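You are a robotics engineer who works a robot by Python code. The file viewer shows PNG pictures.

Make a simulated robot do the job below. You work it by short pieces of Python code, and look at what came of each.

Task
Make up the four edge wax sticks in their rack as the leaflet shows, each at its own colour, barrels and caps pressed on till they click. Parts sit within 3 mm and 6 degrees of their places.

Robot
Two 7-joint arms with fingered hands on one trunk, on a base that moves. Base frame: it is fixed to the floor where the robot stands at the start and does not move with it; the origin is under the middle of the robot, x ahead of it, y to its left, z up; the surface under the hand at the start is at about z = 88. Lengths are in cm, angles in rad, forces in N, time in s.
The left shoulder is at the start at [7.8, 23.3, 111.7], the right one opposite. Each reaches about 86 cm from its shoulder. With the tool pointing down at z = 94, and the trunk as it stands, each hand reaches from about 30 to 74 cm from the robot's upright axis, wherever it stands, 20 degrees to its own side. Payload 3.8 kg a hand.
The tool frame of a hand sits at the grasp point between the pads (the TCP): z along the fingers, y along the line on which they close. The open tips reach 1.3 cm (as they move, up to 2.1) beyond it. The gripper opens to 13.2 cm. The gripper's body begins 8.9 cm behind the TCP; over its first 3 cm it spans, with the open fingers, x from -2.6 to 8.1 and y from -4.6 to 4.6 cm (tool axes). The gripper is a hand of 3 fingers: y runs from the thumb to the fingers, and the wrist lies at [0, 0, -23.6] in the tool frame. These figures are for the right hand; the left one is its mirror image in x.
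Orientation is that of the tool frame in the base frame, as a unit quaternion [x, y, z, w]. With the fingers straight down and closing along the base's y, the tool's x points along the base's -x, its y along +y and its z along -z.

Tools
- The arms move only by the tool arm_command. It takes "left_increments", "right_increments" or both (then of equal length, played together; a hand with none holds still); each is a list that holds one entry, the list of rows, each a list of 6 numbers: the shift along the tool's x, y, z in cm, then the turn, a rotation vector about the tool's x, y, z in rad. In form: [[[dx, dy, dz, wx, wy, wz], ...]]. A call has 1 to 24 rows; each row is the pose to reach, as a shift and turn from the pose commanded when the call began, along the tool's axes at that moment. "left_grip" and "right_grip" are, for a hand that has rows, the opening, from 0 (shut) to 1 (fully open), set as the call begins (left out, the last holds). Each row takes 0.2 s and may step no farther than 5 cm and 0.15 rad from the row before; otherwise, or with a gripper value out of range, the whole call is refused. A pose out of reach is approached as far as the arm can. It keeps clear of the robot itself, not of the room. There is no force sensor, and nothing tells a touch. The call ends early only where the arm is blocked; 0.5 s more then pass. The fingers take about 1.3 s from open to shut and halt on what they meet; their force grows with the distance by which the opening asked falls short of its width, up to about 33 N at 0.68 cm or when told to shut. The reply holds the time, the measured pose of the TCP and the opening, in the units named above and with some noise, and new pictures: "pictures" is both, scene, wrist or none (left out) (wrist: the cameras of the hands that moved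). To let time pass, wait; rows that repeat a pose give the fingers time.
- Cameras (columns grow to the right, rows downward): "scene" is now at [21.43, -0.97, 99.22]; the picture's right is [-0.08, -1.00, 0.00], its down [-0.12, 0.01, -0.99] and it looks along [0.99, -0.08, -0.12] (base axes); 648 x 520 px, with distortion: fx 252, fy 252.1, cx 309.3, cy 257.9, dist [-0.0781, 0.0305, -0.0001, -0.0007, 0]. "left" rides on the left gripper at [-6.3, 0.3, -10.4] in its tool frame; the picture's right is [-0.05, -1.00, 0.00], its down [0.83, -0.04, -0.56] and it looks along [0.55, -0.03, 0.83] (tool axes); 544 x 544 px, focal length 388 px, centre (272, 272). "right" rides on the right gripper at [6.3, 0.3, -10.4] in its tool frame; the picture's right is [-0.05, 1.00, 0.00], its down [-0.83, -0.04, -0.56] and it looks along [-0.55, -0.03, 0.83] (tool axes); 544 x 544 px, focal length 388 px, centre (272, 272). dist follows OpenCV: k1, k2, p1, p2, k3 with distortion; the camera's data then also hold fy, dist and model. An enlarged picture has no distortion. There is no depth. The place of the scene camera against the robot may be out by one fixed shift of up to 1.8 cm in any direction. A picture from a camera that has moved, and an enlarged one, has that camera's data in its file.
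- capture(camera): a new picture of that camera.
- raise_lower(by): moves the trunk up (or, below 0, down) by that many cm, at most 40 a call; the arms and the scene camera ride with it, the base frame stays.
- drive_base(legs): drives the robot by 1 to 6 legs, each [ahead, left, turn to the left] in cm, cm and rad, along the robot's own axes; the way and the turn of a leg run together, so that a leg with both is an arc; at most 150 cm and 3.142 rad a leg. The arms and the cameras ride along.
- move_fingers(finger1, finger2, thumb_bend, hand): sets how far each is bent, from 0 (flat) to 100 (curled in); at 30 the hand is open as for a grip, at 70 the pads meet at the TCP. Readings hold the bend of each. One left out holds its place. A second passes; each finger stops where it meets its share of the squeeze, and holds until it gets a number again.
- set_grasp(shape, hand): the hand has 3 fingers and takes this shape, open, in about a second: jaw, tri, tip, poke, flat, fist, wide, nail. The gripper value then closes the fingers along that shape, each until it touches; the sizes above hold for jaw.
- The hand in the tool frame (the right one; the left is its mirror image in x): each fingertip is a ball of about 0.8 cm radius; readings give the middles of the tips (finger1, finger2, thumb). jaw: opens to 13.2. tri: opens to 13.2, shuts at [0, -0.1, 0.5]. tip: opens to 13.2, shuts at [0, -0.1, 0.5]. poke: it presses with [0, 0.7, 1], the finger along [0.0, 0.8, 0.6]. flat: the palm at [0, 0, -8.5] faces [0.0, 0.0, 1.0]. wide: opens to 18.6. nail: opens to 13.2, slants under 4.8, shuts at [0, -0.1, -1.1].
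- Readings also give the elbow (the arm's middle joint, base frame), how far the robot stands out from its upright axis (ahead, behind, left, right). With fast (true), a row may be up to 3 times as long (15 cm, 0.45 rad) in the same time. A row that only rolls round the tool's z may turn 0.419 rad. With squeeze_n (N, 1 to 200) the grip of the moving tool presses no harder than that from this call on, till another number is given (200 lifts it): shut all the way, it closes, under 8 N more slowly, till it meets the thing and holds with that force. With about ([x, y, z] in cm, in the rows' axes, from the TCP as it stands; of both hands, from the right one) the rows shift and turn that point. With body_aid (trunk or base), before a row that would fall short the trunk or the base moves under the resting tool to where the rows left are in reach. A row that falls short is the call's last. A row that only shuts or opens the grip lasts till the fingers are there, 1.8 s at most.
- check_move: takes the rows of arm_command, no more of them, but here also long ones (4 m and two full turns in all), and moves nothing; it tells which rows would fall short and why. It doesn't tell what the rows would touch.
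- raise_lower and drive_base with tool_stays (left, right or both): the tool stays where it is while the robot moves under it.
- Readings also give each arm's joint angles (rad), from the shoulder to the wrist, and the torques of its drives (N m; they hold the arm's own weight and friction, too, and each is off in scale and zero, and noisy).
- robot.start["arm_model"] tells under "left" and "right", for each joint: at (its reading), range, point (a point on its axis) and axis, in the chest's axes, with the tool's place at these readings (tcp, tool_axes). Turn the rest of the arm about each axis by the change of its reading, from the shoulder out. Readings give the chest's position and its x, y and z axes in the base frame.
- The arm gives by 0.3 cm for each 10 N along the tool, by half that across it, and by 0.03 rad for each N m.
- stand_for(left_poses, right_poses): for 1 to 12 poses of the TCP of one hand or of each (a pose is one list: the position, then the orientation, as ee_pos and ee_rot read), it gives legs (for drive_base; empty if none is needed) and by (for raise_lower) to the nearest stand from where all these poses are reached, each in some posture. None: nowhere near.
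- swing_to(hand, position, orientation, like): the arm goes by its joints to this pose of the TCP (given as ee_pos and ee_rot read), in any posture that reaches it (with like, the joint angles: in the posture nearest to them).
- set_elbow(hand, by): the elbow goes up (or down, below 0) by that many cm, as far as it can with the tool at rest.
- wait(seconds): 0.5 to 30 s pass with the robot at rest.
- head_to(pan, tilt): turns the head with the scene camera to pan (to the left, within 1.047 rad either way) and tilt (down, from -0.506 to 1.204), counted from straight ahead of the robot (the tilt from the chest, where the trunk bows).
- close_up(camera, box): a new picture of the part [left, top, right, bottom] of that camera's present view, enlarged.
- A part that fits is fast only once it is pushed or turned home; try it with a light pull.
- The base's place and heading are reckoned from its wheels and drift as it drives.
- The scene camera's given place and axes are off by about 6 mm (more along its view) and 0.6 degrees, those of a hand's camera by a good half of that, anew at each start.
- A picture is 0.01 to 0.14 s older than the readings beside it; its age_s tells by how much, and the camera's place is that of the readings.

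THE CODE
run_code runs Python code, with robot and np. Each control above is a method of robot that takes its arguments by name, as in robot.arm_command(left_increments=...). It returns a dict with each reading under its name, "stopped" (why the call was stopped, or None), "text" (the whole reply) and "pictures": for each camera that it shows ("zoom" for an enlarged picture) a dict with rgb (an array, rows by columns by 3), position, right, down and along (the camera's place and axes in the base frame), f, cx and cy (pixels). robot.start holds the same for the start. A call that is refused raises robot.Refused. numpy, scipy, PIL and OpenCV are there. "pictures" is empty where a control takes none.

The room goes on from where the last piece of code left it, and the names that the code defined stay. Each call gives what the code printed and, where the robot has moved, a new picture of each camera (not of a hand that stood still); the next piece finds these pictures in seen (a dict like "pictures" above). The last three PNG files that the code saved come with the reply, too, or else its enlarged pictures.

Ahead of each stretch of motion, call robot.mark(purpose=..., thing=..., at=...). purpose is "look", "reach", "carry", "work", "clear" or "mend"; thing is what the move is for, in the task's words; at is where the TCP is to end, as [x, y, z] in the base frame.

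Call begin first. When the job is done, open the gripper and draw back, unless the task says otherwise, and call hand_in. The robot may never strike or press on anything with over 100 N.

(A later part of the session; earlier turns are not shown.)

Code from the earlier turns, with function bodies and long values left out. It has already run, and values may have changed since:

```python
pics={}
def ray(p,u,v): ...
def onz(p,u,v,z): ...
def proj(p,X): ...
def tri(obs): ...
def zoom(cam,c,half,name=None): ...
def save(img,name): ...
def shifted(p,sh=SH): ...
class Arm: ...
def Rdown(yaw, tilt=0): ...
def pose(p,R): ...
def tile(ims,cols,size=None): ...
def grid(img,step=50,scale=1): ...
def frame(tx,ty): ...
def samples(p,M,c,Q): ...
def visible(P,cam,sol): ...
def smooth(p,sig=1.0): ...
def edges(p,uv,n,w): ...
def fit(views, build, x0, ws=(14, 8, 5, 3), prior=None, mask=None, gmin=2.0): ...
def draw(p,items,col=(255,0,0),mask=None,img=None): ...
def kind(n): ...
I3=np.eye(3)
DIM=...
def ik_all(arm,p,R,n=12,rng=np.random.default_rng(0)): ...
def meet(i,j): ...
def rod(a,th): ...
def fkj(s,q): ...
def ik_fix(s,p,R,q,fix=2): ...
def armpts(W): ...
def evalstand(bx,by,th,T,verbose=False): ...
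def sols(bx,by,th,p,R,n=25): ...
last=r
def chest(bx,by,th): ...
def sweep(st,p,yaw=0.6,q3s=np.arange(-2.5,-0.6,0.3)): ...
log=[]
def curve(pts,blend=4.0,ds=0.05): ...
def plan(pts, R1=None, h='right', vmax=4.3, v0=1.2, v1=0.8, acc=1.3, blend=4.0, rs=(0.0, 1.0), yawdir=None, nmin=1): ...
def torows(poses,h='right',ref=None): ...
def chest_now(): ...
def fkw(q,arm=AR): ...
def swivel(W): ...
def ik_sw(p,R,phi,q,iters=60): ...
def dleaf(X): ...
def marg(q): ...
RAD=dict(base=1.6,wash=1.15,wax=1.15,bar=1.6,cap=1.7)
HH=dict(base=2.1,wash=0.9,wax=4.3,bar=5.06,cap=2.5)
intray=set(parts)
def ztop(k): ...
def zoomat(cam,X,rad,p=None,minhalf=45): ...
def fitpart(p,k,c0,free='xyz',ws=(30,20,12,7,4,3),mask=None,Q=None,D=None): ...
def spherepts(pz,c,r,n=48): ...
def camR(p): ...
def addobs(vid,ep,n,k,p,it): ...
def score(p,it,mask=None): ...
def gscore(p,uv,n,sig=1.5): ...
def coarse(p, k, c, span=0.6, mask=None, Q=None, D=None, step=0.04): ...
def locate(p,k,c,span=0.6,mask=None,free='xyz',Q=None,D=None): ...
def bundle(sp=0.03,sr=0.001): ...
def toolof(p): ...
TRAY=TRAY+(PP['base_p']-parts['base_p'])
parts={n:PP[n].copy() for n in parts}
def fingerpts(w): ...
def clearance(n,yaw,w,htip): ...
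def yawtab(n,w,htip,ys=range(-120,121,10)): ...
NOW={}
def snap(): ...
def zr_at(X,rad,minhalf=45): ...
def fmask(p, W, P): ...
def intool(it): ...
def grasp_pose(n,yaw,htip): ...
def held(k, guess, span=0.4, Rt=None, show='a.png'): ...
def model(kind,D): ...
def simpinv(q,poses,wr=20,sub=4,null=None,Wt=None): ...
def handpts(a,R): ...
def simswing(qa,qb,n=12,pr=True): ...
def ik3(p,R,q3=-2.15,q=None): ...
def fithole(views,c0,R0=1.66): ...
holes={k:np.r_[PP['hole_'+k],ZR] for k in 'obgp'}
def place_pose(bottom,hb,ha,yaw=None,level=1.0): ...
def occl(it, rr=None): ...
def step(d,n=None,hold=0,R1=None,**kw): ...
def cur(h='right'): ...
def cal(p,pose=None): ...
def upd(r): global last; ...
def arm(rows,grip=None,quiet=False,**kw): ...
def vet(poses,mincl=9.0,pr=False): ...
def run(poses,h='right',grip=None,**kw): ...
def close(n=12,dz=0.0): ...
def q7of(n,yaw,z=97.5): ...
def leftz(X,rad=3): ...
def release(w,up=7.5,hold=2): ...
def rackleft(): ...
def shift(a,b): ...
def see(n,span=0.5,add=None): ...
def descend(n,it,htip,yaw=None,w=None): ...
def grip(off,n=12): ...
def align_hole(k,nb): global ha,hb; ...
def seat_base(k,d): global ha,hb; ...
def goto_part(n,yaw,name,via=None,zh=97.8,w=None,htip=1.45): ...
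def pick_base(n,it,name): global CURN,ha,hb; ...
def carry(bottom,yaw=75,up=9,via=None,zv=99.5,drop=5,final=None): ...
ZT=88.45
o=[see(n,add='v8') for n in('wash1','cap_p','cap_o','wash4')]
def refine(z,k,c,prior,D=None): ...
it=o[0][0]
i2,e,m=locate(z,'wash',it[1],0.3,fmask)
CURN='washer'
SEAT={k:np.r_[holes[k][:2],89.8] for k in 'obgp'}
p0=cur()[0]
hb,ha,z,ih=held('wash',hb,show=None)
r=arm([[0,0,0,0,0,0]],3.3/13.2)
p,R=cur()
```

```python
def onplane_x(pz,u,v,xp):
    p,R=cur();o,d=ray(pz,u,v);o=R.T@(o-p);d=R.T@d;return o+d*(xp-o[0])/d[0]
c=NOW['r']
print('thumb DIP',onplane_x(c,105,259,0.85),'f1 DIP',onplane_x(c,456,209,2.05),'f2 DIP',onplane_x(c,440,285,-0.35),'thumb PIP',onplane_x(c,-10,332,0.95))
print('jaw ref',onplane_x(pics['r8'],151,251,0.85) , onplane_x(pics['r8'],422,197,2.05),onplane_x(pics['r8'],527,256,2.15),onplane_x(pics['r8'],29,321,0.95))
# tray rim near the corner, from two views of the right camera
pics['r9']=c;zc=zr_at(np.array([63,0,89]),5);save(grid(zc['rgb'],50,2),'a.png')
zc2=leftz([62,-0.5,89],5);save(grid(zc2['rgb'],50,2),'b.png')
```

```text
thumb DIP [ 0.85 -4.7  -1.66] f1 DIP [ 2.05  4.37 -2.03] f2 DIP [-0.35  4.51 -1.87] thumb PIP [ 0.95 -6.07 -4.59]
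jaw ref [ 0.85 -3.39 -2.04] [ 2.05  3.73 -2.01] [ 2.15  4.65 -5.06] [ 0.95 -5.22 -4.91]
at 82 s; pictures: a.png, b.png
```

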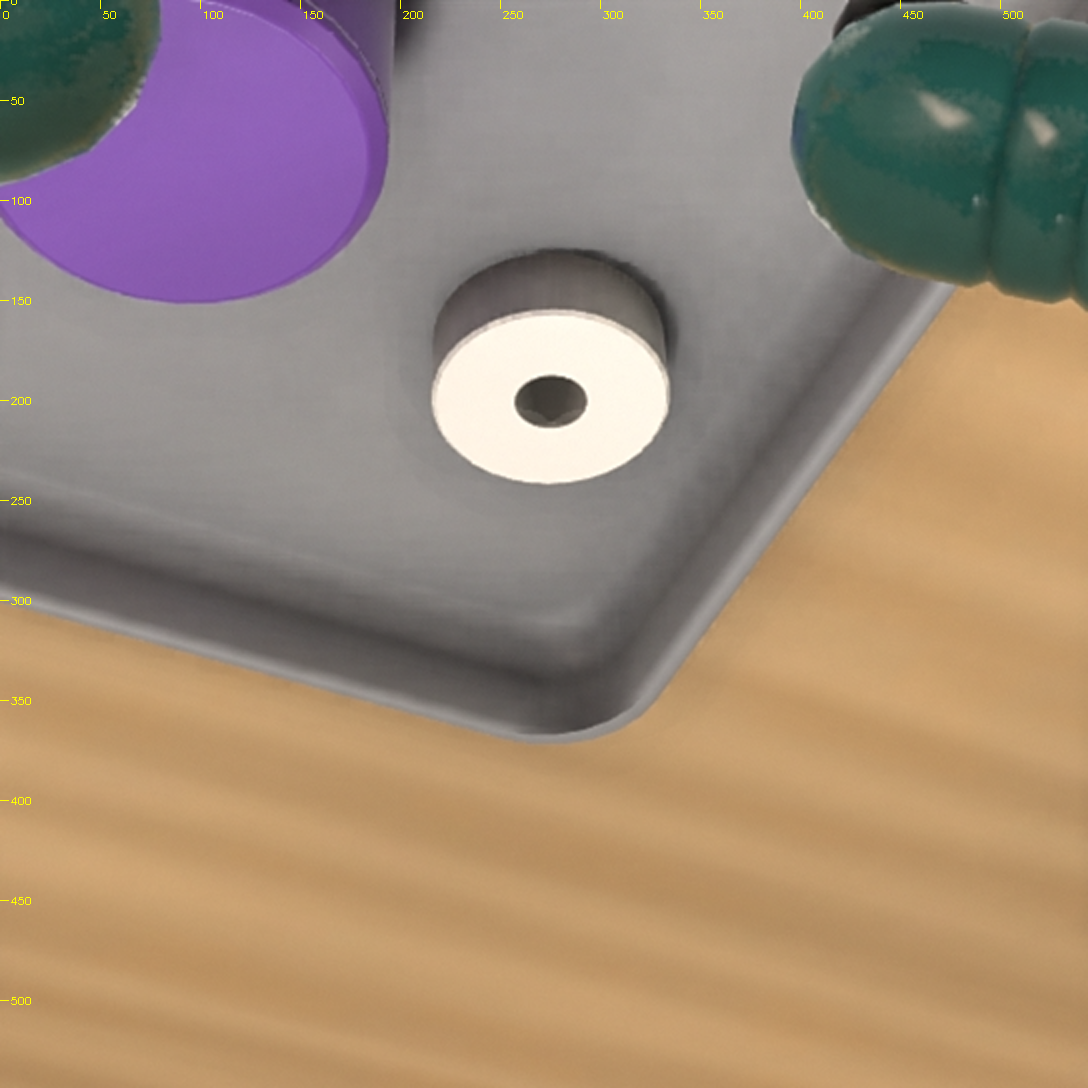

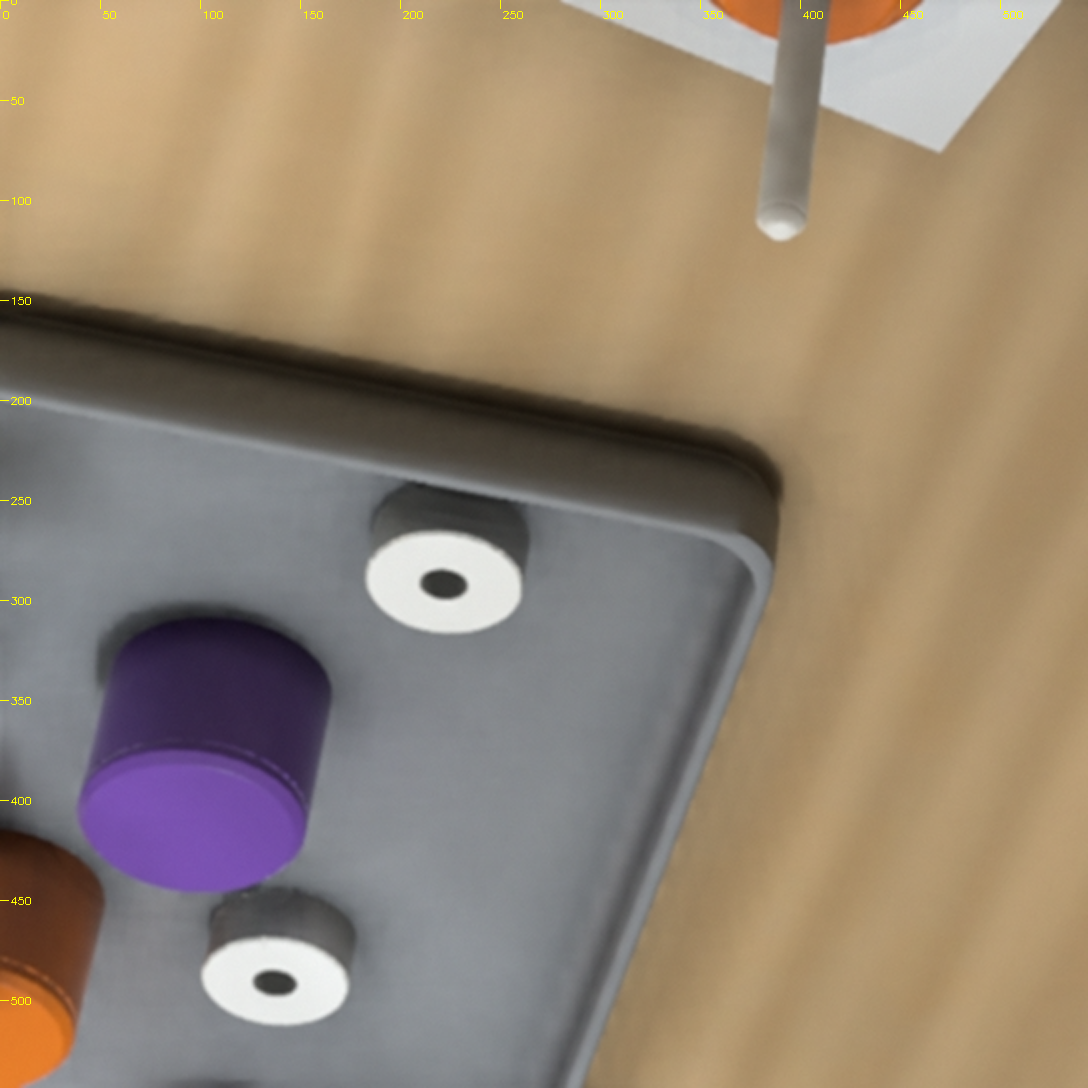

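```python
w4=np.r_[o[3][0][1][:2],88.52+0.86];print(onz(zc,275,201,w4[2]),w4)
w4=onz(zc,275,201,w4[2])
oo,dd=ray(zc2,222,292);ms=(w4-oo)-dd*((w4-oo)@dd);Z2=shifted(zc2,ms);print('left miss',ms)
X,e=tri([(zc,296,363),(Z2,376,274)]);print('rim corner',X,e)
zr_=X[2];off_=np.r_[parts['wash4']-w4[:2],0]
A1,A2=onz(zc,0,295,zr_)+off_,onz(zc,250,365,zr_)+off_;B1,B2=onz(zc,325,345,zr_)+off_,onz(zc,468,145,zr_)+off_
print('far rim',A1,A2,'left rim',B1,B2,'floor edges',onz(zc,0,262,88.5)+off_,onz(zc,250,332,88.5)+off_,onz(zc,310,325,88.5)+off_,onz(zc,430,150,88.5)+off_)
print(onz(Z2,0,198,zr_)+off_,onz(Z2,350,265,zr_)+off_,onz(Z2,378,300,zr_)+off_,onz(Z2,288,540,zr_)+off_)
print(TRAY)
```

```text
[60.78 -0.92 89.38] [60.7  -0.96 89.38]
left miss [ 0.15  0.11 -0.14]
rim corner [64.93  1.38 89.53] [0.0, 0.0]
far rim [65.26 -5.07 89.53] [65.41  0.59 89.53] left rim [64.19  1.83 89.53] [58.03  1.88 89.53] floor edges [65.47 -5.2  88.5 ] [65.56  0.68 88.5 ] [64.83  1.84 88.5 ] [59.15  1.87 88.5 ]
[53.96  1.71 89.53] [64.15  1.68 89.53] [65.29  0.35 89.53] [ 65.18 -12.37  89.53]
[[ 35.9  -33.14]
 [ 36.6    1.95]
 [ 65.44   1.83]
 [ 64.76 -34.81]]
at 82 s; pictures: none, as the robot has not moved
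```

```python
TRAY=np.array([[35.9,-33.14],[36.6,1.9],[65.4,1.78],[64.8,-34.8]])
CH=dict(jaw=([(0,0,0.8),(0.65,0.75,0.83),(1.3,1.55,0.92),(2.3,1.85,0.88),(3.3,2.1,0.88),(4.3,2.4,1.05),(5.5,2.1,1.05)],[(0,0,0.8),(0.8,0.5,0.83),(1.6,1.0,0.92),(2.6,1.55,0.88),(3.6,2.1,0.88),(4.6,2.7,1.05),(5.8,2.2,1.05)]),
 nail=([(0,0,0.8),(0.4,1.0,0.83),(0.8,2.0,0.92),(1.8,2.4,0.88),(2.8,2.8,0.88),(3.7,3.1,1.05),(5.2,2.5,1.05)],[(0,0,0.8),(0.25,1.1,0.83),(0.5,2.15,0.92),(1.5,2.6,0.88),(2.5,3.1,0.88),(3.45,3.55,1.05),(5,2.8,1.05)]))
SHAPE='nail'
def fingerpts(w,shape=None):
    f,t=CH[shape or SHAPE];o=[]
    for x in(1.2,-1.2):o+=[(x,w/2+0.74+dy,h,r) for h,dy,r in f]
    o+=[(0,-(w/2+0.86+dy),h,r) for h,dy,r in t];return np.array(o)
def clearance(n,yaw,w,htip,shape=None,at=None):
    F=fingerpts(w,shape);R=Rdown(yaw);P=(parts[n] if at is None else at)+(R[:2,:2]@(F[:,:2]-[0,0.12]).T).T;z=htip+F[:,2];best=(9,None)
    for m in intray-{n}:
        k=kind(m);d=np.hypot(np.maximum(np.linalg.norm(P-parts[m],axis=1)-RAD[k],0),np.maximum(z-HH[k],0))-F[:,3]
        if d.min()<best[0]:best=(d.min(),m)
    for i in range(4):
        a,b=TRAY[i],TRAY[(i+1)%4];u=(b-a)/np.linalg.norm(b-a);dd=abs((P-a)@[-u[1],u[0]])
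        d=np.hypot(np.maximum(dd-0.17,0),np.maximum(z-1.05,0))-F[:,3]
        if d.min()<best[0]:best=(d.min(),'rim')
    return best
def fmask(p,W,P):
    pt,R=cur();T=np.array(last['right_fingertips']);S=[];f,t_=CH[SHAPE]
    for i,t in enumerate(T):
        S+=[(pt+R@(t+[0,dy if i<2 else -dy,-h]),r+(0.3 if j in(2,5) else 0.1)) for j,(h,dy,r) in enumerate(f if i<2 else t_)]
    o=np.array(p['position']);d=W-o;L=np.linalg.norm(d,axis=1);d=d/L[:,None];v=np.ones(len(W),bool)
    for c,r in S:
        t=d@(c-o);v&=~((np.linalg.norm((c-o)-d*t[:,None],axis=1)<r)&(t<L+r))
    return v
def best(n,w,h,shape,k=4):
    a=np.arange(-180,180,4);c=np.array([clearance(n,np.radians(y),w,h,shape)[0] for y in a])
    i=[j for j in range(len(a)) if c[j]>=c[j-1] and c[j]>=c[(j+1)%len(a)]];i=sorted(i,key=lambda j:-c[j])[:k]
    return [(int(a[j]),round(float(c[j]),2),clearance(n,np.radians(a[j]),w,h,shape)[1]) for j in i]
for sh in('nail','jaw'):
    for n in('wash1','wash2','wash3','wash4'):print(sh,n,best(n,2.8,0.85,sh))
print([(y,round(clearance('wash1',np.radians(y),3.3,0.85)[0],2)) for y in range(-30,50,5)])
it1,im=see('wash1')
```

```text
nail wash1 [(140, 1.69, 'cap_p'), (-12, 1.2, 'rim'), (-20, 1.19, 'rim'), (40, 0.67, 'cap_o')]
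nail wash2 [(-120, 1.26, 'wax_o'), (156, 0.39, 'cap_g'), (-40, 0.35, 'cap_g'), (64, 0.35, 'cap_g')]
nail wash3 [(-32, 0.91, 'bar_p'), (-132, 0.38, 'rim'), (144, -0.15, 'cap_o'), (48, -0.52, 'cap_o')]
nail wash4 [(-92, -0.23, 'rim'), (-112, -0.29, 'rim'), (0, -0.52, 'rim'), (-152, -0.53, 'rim')]
jaw wash1 [(148, 1.88, 'cap_o'), (-8, 1.71, 'cap_o'), (28, 1.13, 'cap_o'), (-168, 0.87, 'cap_p')]
jaw wash2 [(-116, 1.61, 'cap_g'), (-44, 0.55, 'cap_g'), (156, 0.42, 'cap_g'), (64, 0.39, 'cap_g')]
jaw wash3 [(-36, 1.0, 'cap_o'), (-132, 0.44, 'bar_p'), (28, 0.0, 'cap_p'), (144, -0.15, 'cap_o')]
jaw wash4 [(92, 0.51, 'rim'), (-92, 0.43, 'rim'), (-116, 0.35, 'rim'), (0, -0.39, 'rim')]
[(-30, np.float64(0.9)), (-25, np.float64(1.01)), (-20, np.float64(0.97)), (-15, np.float64(0.96)), (-10, np.float64(0.98)), (-5, np.float64(0.6)), (0, np.float64(0.22)), (5, np.float64(-0.12)), (10, np.float64(-0.37)), (15, np.float64(-0.52)), (20, np.float64(-0.53)), (25, np.float64(-0.41)), (30, np.float64(-0.16)), (35, np.float64(0.16)), (40, np.float64(0.54)), (45, np.float64(0.35))]
wash1 [53.22 -4.87 88.6 ] d [-0.02 -0.32  0.15] e 0.28 n 206
at 82 s; pictures: 263_zoom.png
```

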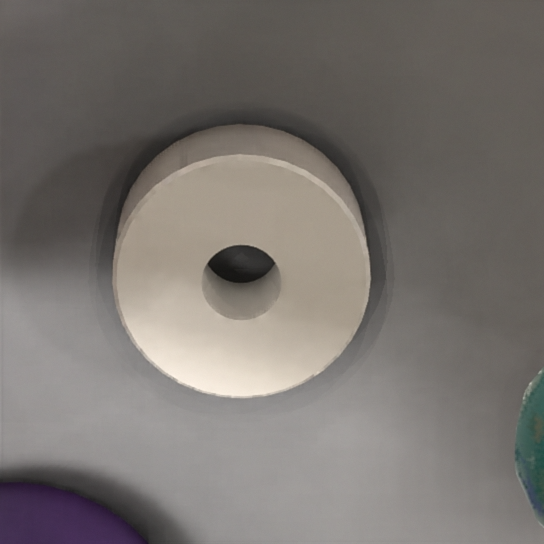

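```python
R=Rdown(np.radians(-15));c=np.r_[it1[1][:2],88.53];g=c+[0,0,-0.42]-R@[0,0.12,0]
run(plan([g+[0,0,3.2],g],R,vmax=1.2,v0=0.5,v1=0.3,acc=0.4,blend=1,rs=(0,0.4)))
z=zr_at(c+[0,0,0.4],2);i2,e,m=locate(z,'wash',c+[0,0,-0.1],0.4,fmask);print(intool(i2)[0],e,m,last['right_fingertips'],last['right_joint torques'])
save(tile([draw(z,[i2],mask=fmask),leftz(c+[0,0,1],2)['rgb']],2),'a.png')
```

```text
[13] t 84.8 cmd [53.19 -4.99 88.11] read-cmd [ 0.28 -0.04  0.09] [0.0, 0.001, 0.005] w 3.38 q [ 1.83  1.6  -2.15  2.    1.67 -0.96 -0.58] cl 19.6
[ 0.18  0.22 -0.36] 0.3161027837049196 194 [[1.17, 2.39, -1.12], [-1.17, 2.52, -1.0], [0.01, -2.55, -1.16]] [8.84, 1.09, 5.82, 0.21, -0.02, 0.01, 0.15]
at 85 s; pictures: scene, right, a.png
```

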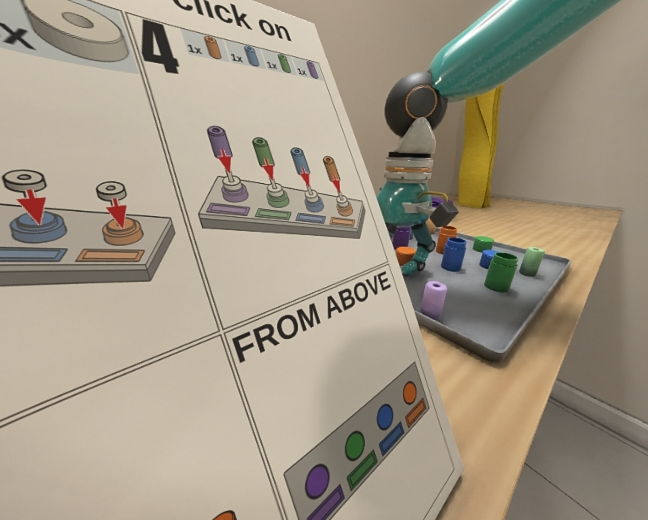

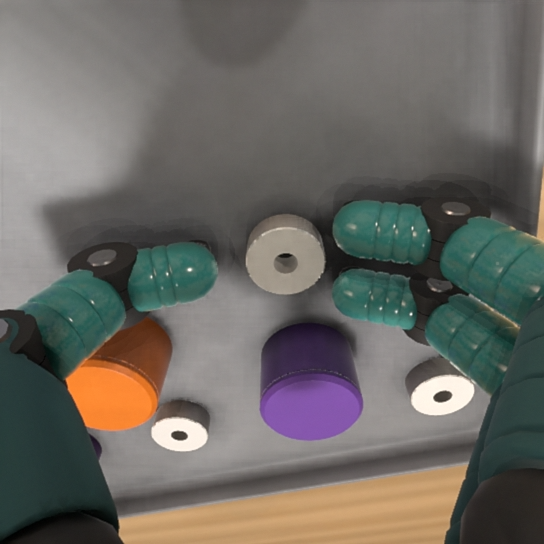

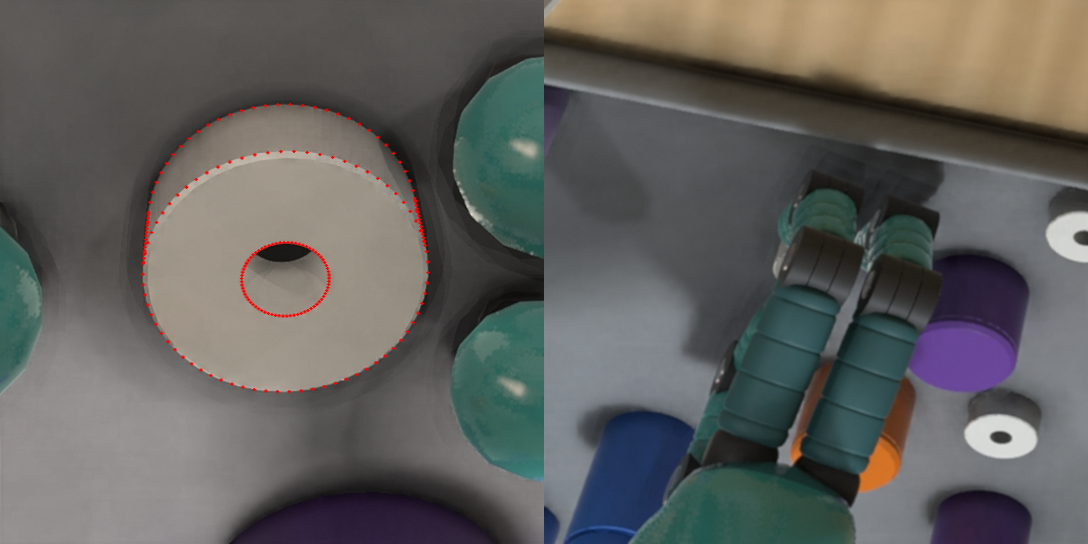

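```python
arm([[0.15,0.1,0.1,0,0,0],[0.15,0.1,0.2,0,0,0],[0.15,0.1,0.3,0,0,0]])
z=zr_at(c+[0,0,0.4],2);i2,e,m=locate(z,'wash',c+[0,0,-0.2],0.4,fmask);print(intool(i2)[0],e,m,last['right_fingertips'],last['right_joint torques'])
save(tile([draw(z,[i2],mask=fmask),zoom('scene',(418,268),54)['rgb'][:,52:596][:520].repeat(1,0)],2,544),'a.png')
```

```text
[3] t 85.5 cmd [53.07 -4.85 87.81] read-cmd [0.2  0.05 0.25] [0.0, -0.0, 0.005] w 3.38 q [ 1.83  1.6  -2.15  2.01  1.66 -0.95 -0.57] cl 19.3
[-0.01  0.1  -0.45] 0.3087584506561203 193 [[1.17, 2.39, -1.12], [-1.15, 2.45, -1.13], [0.01, -2.55, -1.16]] [7.09, 0.16, 5.08, 0.46, 0.15, 0.09, 0.14]
at 86 s; pictures: scene, a.png
```

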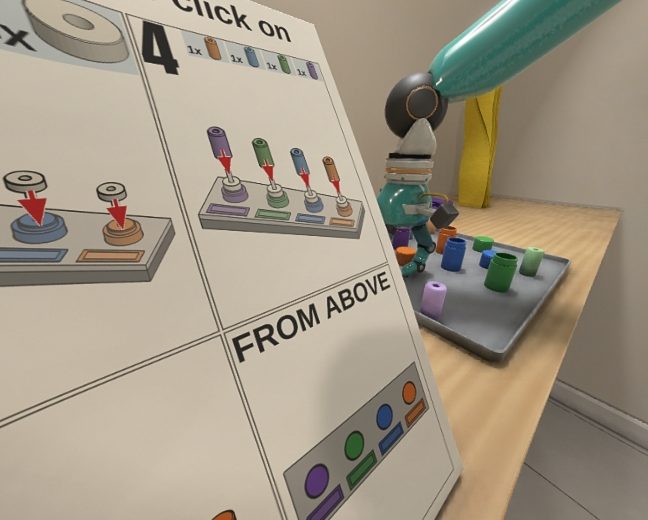

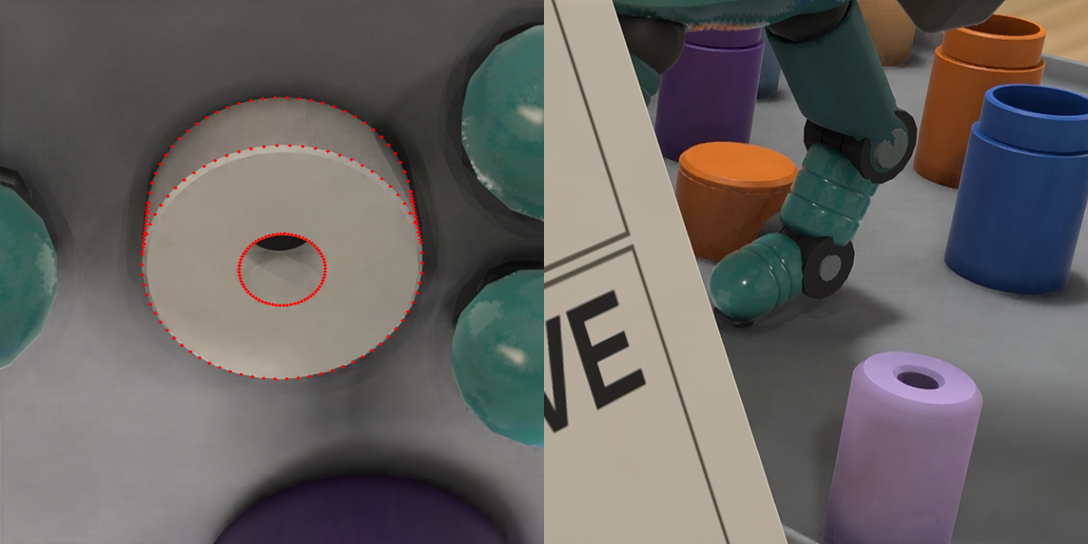

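```python
close(5);print(last['right_joint torques'])
hb,ha,z,ih=held('wash',[0,0.1,-0.45],show=None);im1=draw(z,[ih],mask=fmask);im2=zoom('scene',(418,268),54)['rgb']
assert 1.2<last['right_grip_width']<2.2
robot.mark(purpose='carry',thing='washer',at=[float(v) for v in SEAT['p']+[0,0,2.2]])
p0=cur()[0];run(plan([p0+[0,0,4]],vmax=0.8,v0=0.5,v1=0.8,acc=0.3))
print(last['right_fingertips'])
hb,ha,z,ih=held('wash',hb,show=None)
save(tile([im1,draw(z,[ih],mask=fmask),im2,zoom('scene',(418,255),54)['rgb']],2,544),'a.png')
```

```text
closed t 86.2 w 2.41 [[1.25, 1.77, -1.14], [-1.24, 1.8, -1.05], [-0.05, -2.07, -1.2]]
[7.99, 0.2, 5.37, 0.41, 0.04, 0.24, 0.17]
held wash bottom [-0.01  0.09 -0.51] axis [-0.005, -0.005, -1.0] e 0.39 n 174
Traceback (most recent call last):
  File "code58", line 3, in <module>
    assert 1.2<last['right_grip_width']<2.2
           ^^^^^^^^^^^^^^^^^^^^^^^^^^^^^^^^
AssertionError
at 86 s; pictures: scene, right, 277_zoom.png, 278_zoom.png
```

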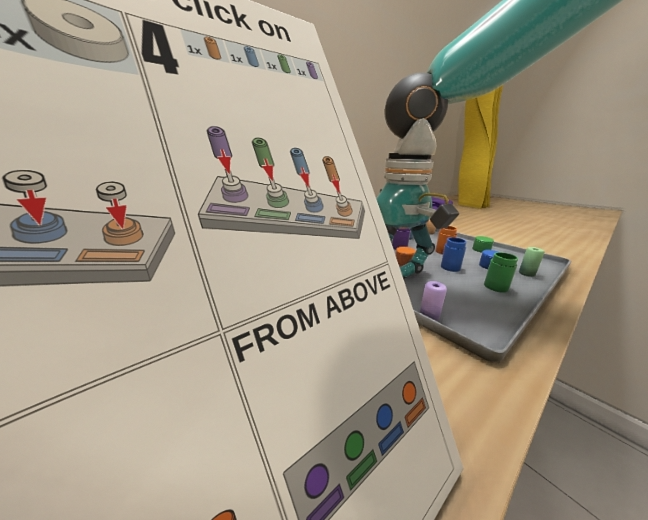

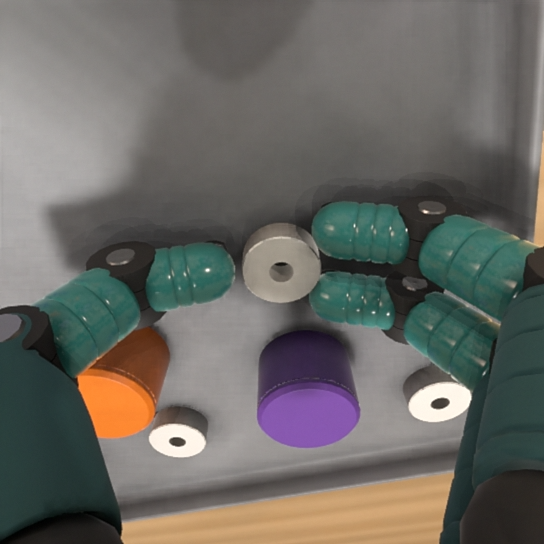

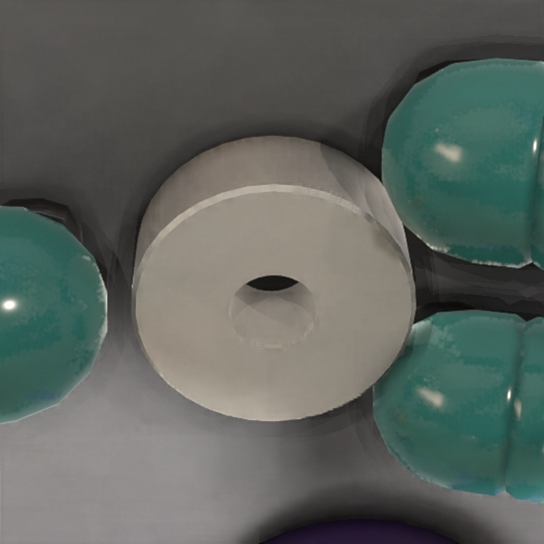

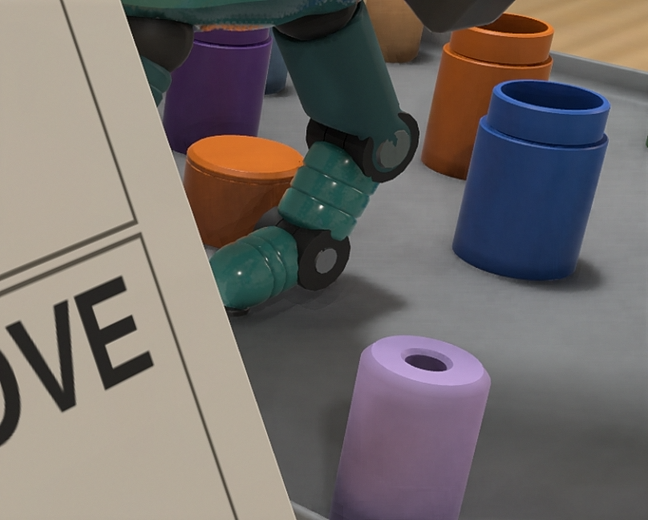

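```python
robot.mark(purpose='mend',thing='washer',at=[53.1,-4.85,87.9])
arm([[0,0,-0.08,0,0,0]]*4,0.0,squeeze_n=9);print(last['right_fingertips'],last['right_joint torques'])
hb,ha,z,ih=held('wash',[0,0.1,-0.45],show=None);save(draw(z,[ih],mask=fmask),'a.png')
```

```text
[4] t 87.2 cmd [53.07 -4.85 87.89] read-cmd [0.17 0.09 0.13] [0.002, -0.001, 0.007] w 1.53 q [ 1.82  1.6  -2.15  2.01  1.66 -0.95 -0.57] cl 19.3
[[1.26, 1.45, -1.19], [-1.19, 1.52, -1.15], [0.03, -1.78, -1.35]] [7.11, 1.11, 4.7, -0.07, -0.03, -0.11, 0.1]
held wash bottom [ 0.06 -0.08 -0.57] axis [-0.015, 0.065, -0.998] e 0.37 n 124
at 87 s; pictures: scene, right, a.png
```

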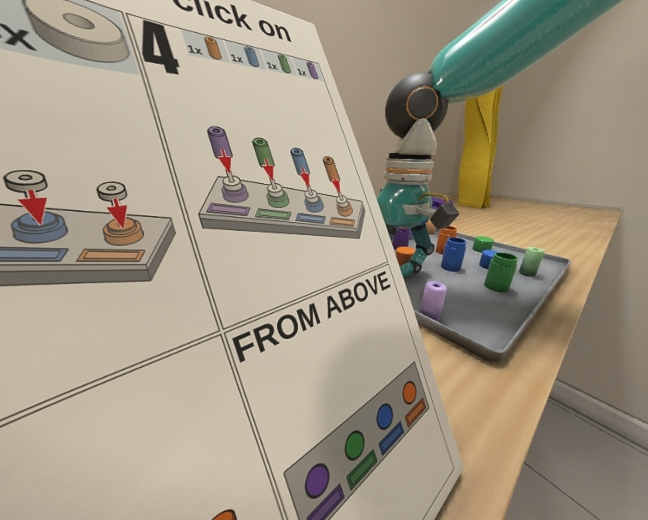

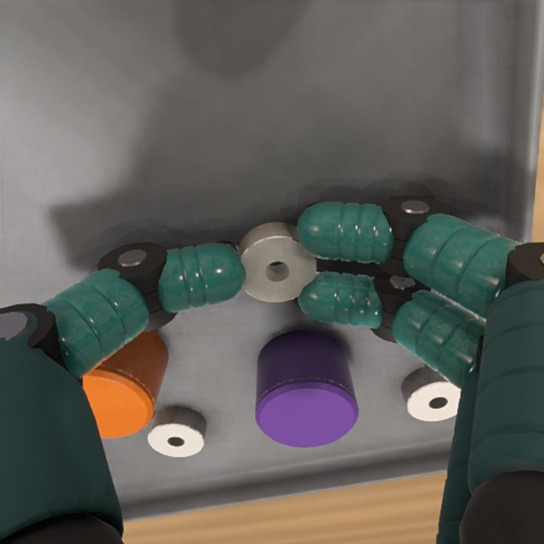

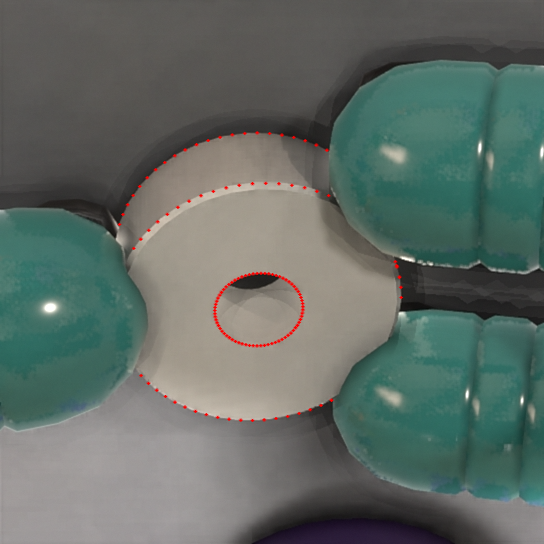

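```python
robot.mark(purpose='carry',thing='washer',at=[float(v) for v in SEAT['p']+[0,0,2.2]])
p0=cur()[0];run(plan([p0+[0,0,4]],vmax=0.8,v0=0.5,v1=0.8,acc=0.3))
print(last['right_fingertips'])
hb,ha,z,ih=held('wash',hb,show=None)
save(tile([draw(z,[ih],mask=fmask),zoom('scene',(412,255),54)['rgb']],2,544),'a.png')
```

```text
[6] t 88.9 cmd [53.07 -4.85 91.89] read-cmd [ 0.09 -0.02  0.06] [-0.0, 0.002, 0.005] w 1.49 q [ 1.89  1.67 -2.1   2.04  1.71 -1.07 -0.6 ] cl 19.3
[[1.26, 1.45, -1.19], [-1.19, 1.52, -1.15], [-0.03, -1.66, -1.28]]
held wash bottom [ 0.05 -0.09 -0.55] axis [-0.026, 0.082, -0.996] e 0.36 n 123
at 89 s; pictures: scene, right, a.png
```

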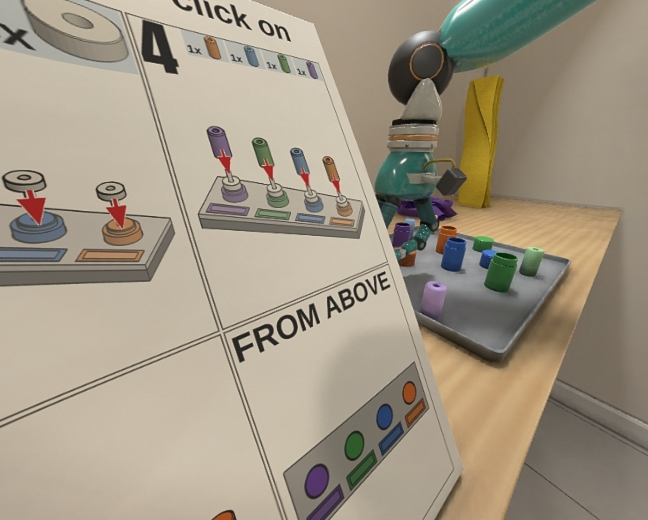

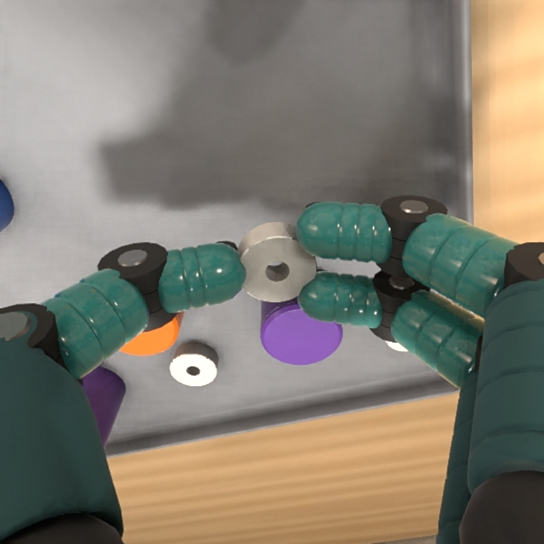

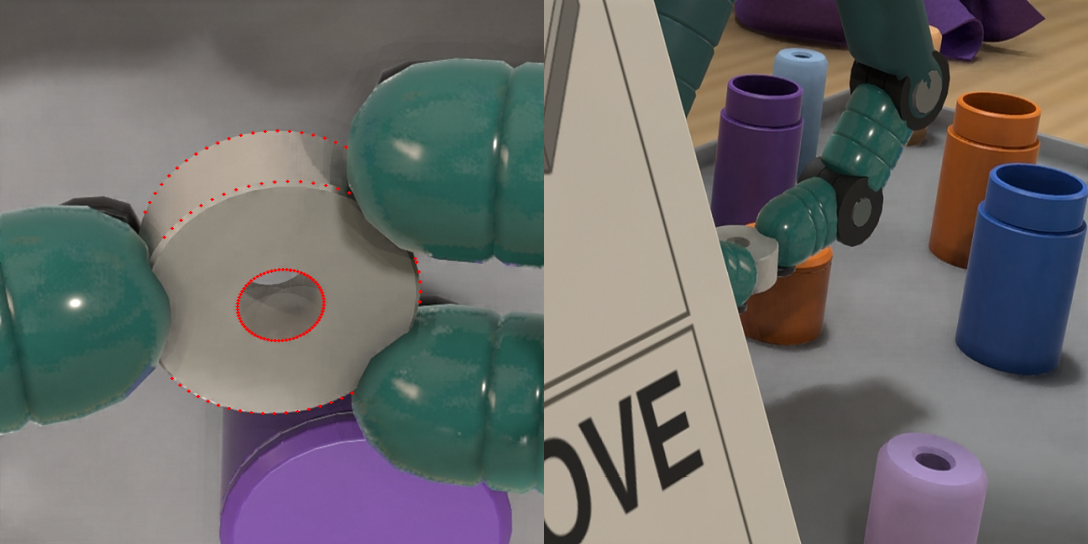

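```python
intray.discard('wash1')
HS=DIM['base'][5]
def carry(bottom,yaw=75,zup=98.5,via=None,zv=99.5,drop=2.5,final=1.1,v0=0.8):
    g,Rg=place_pose(bottom,hb,ha,yaw);p0=cur()[0];up=max(zup-p0[2],0.5)
    robot.mark(purpose='carry',thing=CURN,at=[float(v) for v in g-[0,0,final]])
    via=[[63.0,min(7,g[1]-9),zv]] if via is None else via
    pts=[p0+[0,0,up]]+via+[g+[0,0,drop],g];L=curve([p0]+pts,4)[1][-1]
    kw=dict(blend=[2.5]+[10]*len(via)+[2.0],rs=(max(up-2,0)/L,1-(drop+0.5)/L))
    ps=plan(pts,Rg,v0=v0,v1=0.5,**kw)
    if len(ps)>24: ps=plan(pts,Rg,v0=1.0,v1=0.6,vmax=4.9,acc=1.6,**kw)
    return run(ps)
def rackmask(zmin,extra=None):
    def m(p,W,P):
        v=W[:,2]>zmin
        return v&(extra(p,W,P) if extra else fmask(p,W,P))
    return m
def align_spindle(k,kd,show=True):
    global hb,ha
    hb,ha,z,ih=held(kd,hb,0.25,show=None)
    zs_=zr_at(SEAT[k]+[0,0,2.6],2.8);mk=rackmask(SEAT[k][2]+0.8,occl(ih,True))
    ib,e,m=locate(zs_,'base',SEAT[k],0.4,mk);print('base',ib[1],round(e,2),m)
    d=ib[1]+[0,0,HS]-ih[1];print('held',ih[1],np.round(ih[2][:,2],3).tolist(),'delta to tip',d)
    zl_=leftz(ib[1]+[0,0,HS],2)
    if show:save(tile([draw(z,[ih],mask=fmask),draw(zs_,[ib],mask=mk),zl_['rgb']],3),'a.png')
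    return d,ib,ih,zl_
carry(SEAT['p']+[0,0,HS+0.6],final=4.3)
d,ib,ih,zl_=align_spindle('p','wash')
```

```text
[16] t 92.4 cmd [67.36 34.09 95.98] read-cmd [ 0.1   0.11 -0.13] [-0.003, -0.002, 0.002] w 1.42 q [ 1.84  0.48 -1.67  1.04  2.01 -1.35 -1.94] cl 10.7
held wash bottom [ 0.04 -0.14 -0.55] axis [-0.021, 0.062, -0.998] e 0.35 n 143
base [67.52 33.96 89.91] 0.45 238
held [67.52 33.98 96.51] [0.018, -0.01, 1.0] delta to tip [-0.   -0.03 -0.48]
at 92 s; pictures: scene, right, a.png
```

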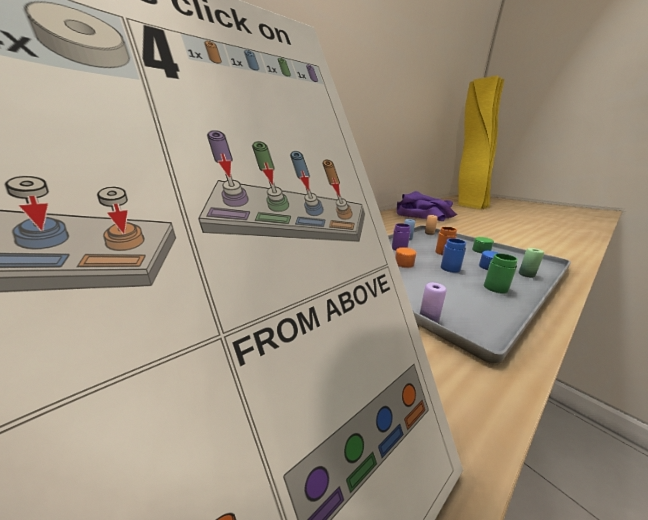

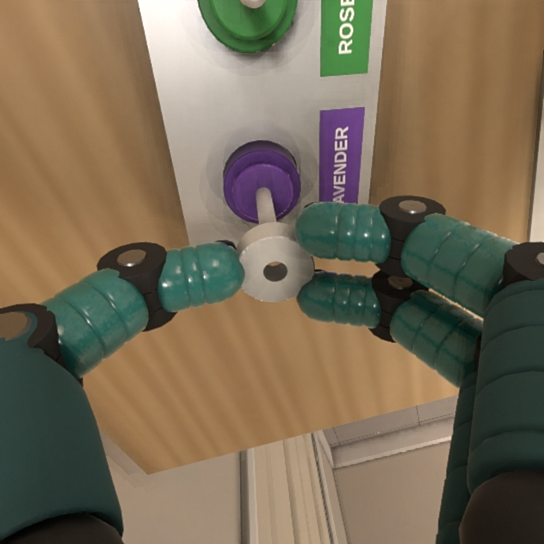

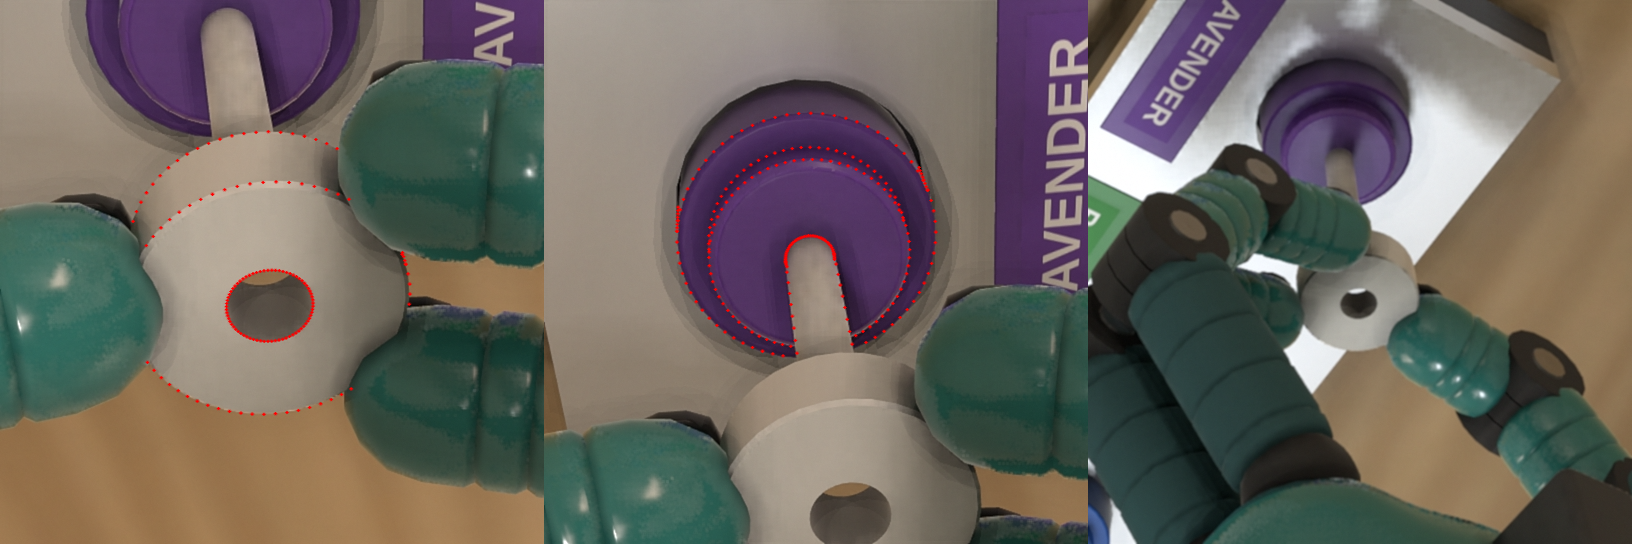

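```python
def run(poses,h='right',grip=None,**kw):
    assert len(poses)<=24,len(poses)
    cl,hc,mg,q=vet(poses);assert cl>7.8 and hc>2.0,(cl,hc)
    if mg<0.03:print('joint margin',mg,q)
    return arm(torows(poses),grip,**kw)
def leftcheck(zl,tk,it_t,hk,it_h,zmin):
    # the target fixes the left camera's offset; then the held part is fitted at its known height
    mk=rackmask(zmin,occl(it_h,True));c=coarse(zl,tk,it_t[1],0.7,mk);a,e,m=fitpart(zl,tk,c,'xy',ws=(7,4,3),mask=mk)
    z2=shifted(zl,it_t[1]-a[1]);c=coarse(z2,hk,it_h[1],0.2,fmask,it_h[2],step=0.02);b,e2,m2=fitpart(z2,hk,c,'xy',ws=(5,4,3),mask=fmask,Q=it_h[2])
    print('left: target shift',a[1]-it_t[1],round(e,2),m,'held diff',b[1]-it_h[1],round(e2,2),m2)
    return draw(z2,[b],mask=fmask,img=draw(z2,[it_t],(0,255,0),mask=mk))
im=leftcheck(zl_,'base',ib,'wash',ih,SEAT['p'][2]+0.8)
g,Rg=place_pose(ih[1]+[d[0],d[1],d[2]-1.2],hb,ha,None,0.7)
step(g-cur()[0],6,R1=Rg)
b2,a2,z,ih2=held('wash',hb,0.2,show=None)
save(tile([im,z['rgb'],leftz(ib[1]+[0,0,5],2)['rgb']],3),'a.png');print(last['right_joint torques'])
```

```text
left: target shift [-0.12 -0.08  0.  ] 0.83 173 held diff [-0.06  0.28  0.  ] 0.41 167
[6] t 94.0 cmd [67.37 34.06 94.3 ] read-cmd [-0.01  0.09 -0.05] [-0.001, 0.003, 0.0] w 1.42 q [ 1.83  0.48 -1.71  1.06  2.01 -1.31 -1.93] cl 10.2
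held wash bottom [ 0.05 -0.14 -0.55] axis [-0.023, 0.064, -0.998] e 0.39 n 143
[17.15, 5.11, 5.91, -1.21, 0.01, 0.16, 0.18]
at 94 s; pictures: scene, right, a.png
```

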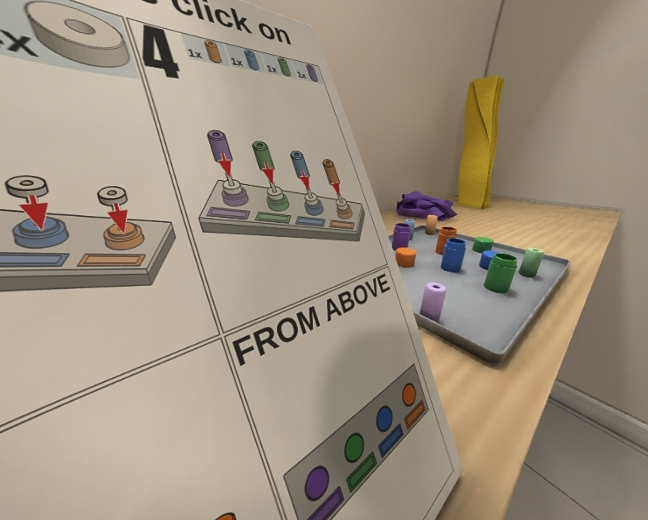

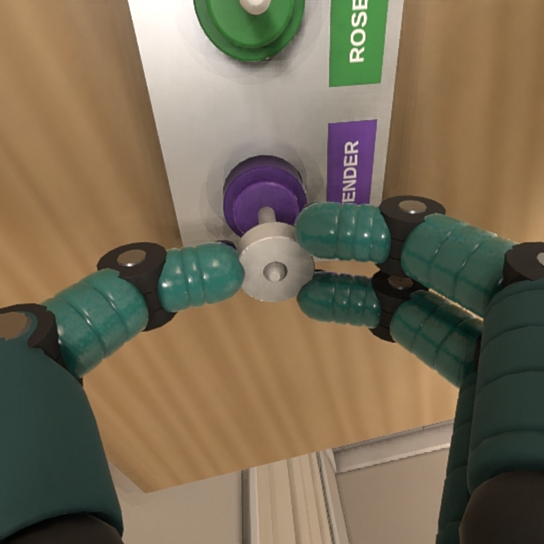

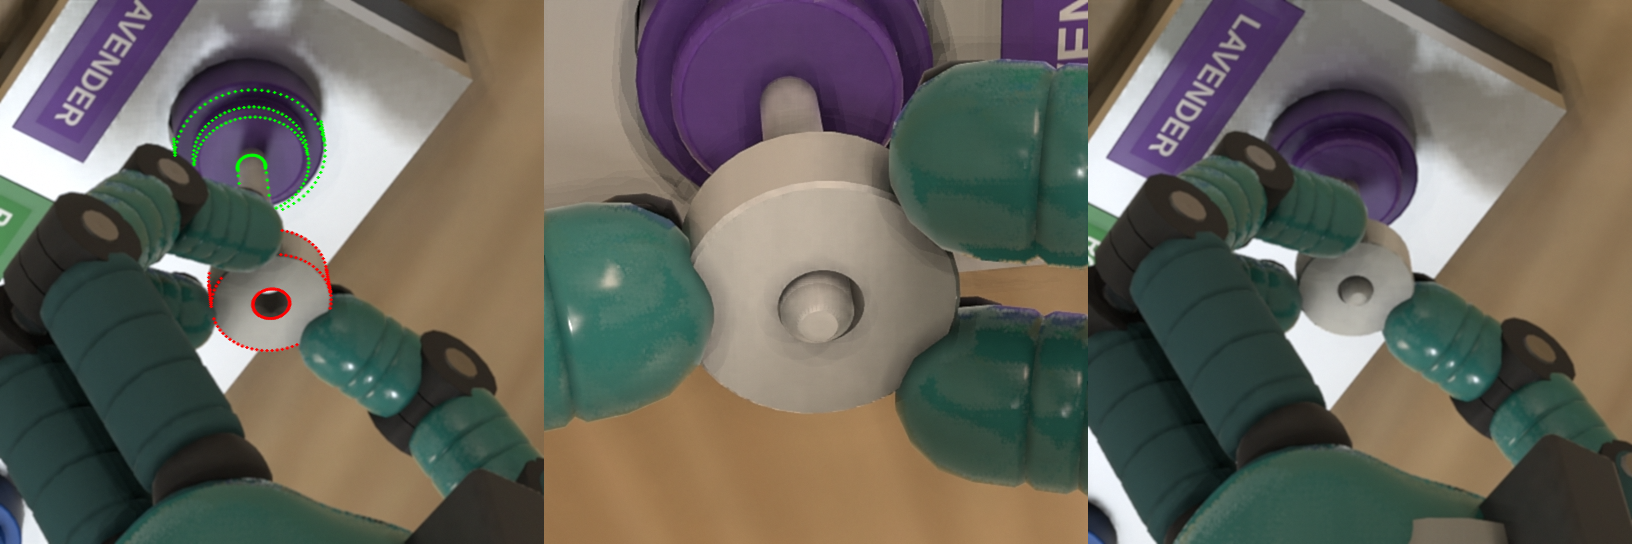

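```python
def check_wash(k):
    c=SEAT[k]+[0,0,DIM['base'][3]];z=zr_at(c+[0,0,1],2.6)
    sp=(model('base',DIM['base']),SEAT[k],I3);it,e,m=locate(z,'wash',c,0.4,fmask);print('washer on',k,it[1],round(e,2),m)
    save(tile([draw(z,[it],mask=fmask),leftz(c+[0,0,1],2)['rgb']],2),'b.png');return it
step([0.04,-0.01,-2.5],5)
print(last['right_joint torques']);b2,a2,z,ih2=held('wash',hb,0.2,show=None)
release(3.0,6.0)
it=check_wash('p');assert it[1][2]<92.15
NZ=-0.50  # washer bottom in the tool frame when the nails stand on the floor
def goto_wash(n,yaw,h=5.2,via=None,w=3.0,yawdir=None):
    R=Rdown(np.radians(yaw));g=np.r_[parts[n],ZT+NZ]-R@[0,0.1,0];robot.mark(purpose='reach',thing='washer',at=[float(v) for v in g]);p0=cur()[0]
    via=[[63.5,min(8,p0[1]-7),98.5]] if via is None else via
    pts=via+[g+[0,0,h+3],g+[0,0,h]];L=curve([p0]+pts,4)[1][-1]
    return run(plan(pts,R,blend=[10]*len(via)+[2.5],rs=(0.03,1-4/L),v0=1.6,v1=0.8,yawdir=yawdir),grip=w/13.2 if abs(w-last['right_grip_width'])>0.35 else None)
goto_wash('wash3',-33,h=6.5)
o=[see(n,add='v9') for n in('wash3','cap_o','cap_p','bar_p')];save(tile([i[1] for i in o],4,400),'a.png')
```

```text
[5] t 95.2 cmd [67.41 34.05 91.8 ] read-cmd [-0.02  0.02 -0.14] [-0.001, 0.004, 0.0] w 1.42 q [ 1.79  0.46 -1.71  1.04  1.98 -1.28 -1.93] cl 8.6
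[17.75, 5.65, 5.49, -1.05, -0.01, 0.16, 0.2]
held wash bottom [ 0.05 -0.14 -0.55] axis [-0.02, 0.069, -0.997] e 0.48 n 113
[6] t 97.6 cmd [67.41 34.05 97.8 ] read-cmd [-0.18 -0.09 -0.06] [-0.002, 0.002, 0.001] w 2.87 q [ 1.88  0.51 -1.69  1.07  2.03 -1.36 -1.93] cl 12.1
washer on p [67.68 33.98 92.09] 0.22 180
[17] t 101.4 cmd [ 59.99 -11.36  94.45] read-cmd [ 0.17 -0.07  0.08] [-0.005, 0.003, 0.0] w 2.87 q [ 1.85  1.58 -2.06  1.65  1.9  -1.15 -0.62] cl 27.7
wash3 [ 59.99 -11.19  88.49] d [-0.05  0.09  0.04] e 0.34 n 205
cap_o [ 55.47 -11.4   88.37] d [-0.01  0.07 -0.08] e 0.54 n 199
cap_p [58.05 -5.25 88.34] d [-0.02  0.06 -0.11] e 0.60 n 153
bar_p [ 60.34 -17.29  88.2 ] d [ 0.02 -0.   -0.25] e 0.36 n 119
at 101 s; pictures: scene, right, b.png, a.png
```

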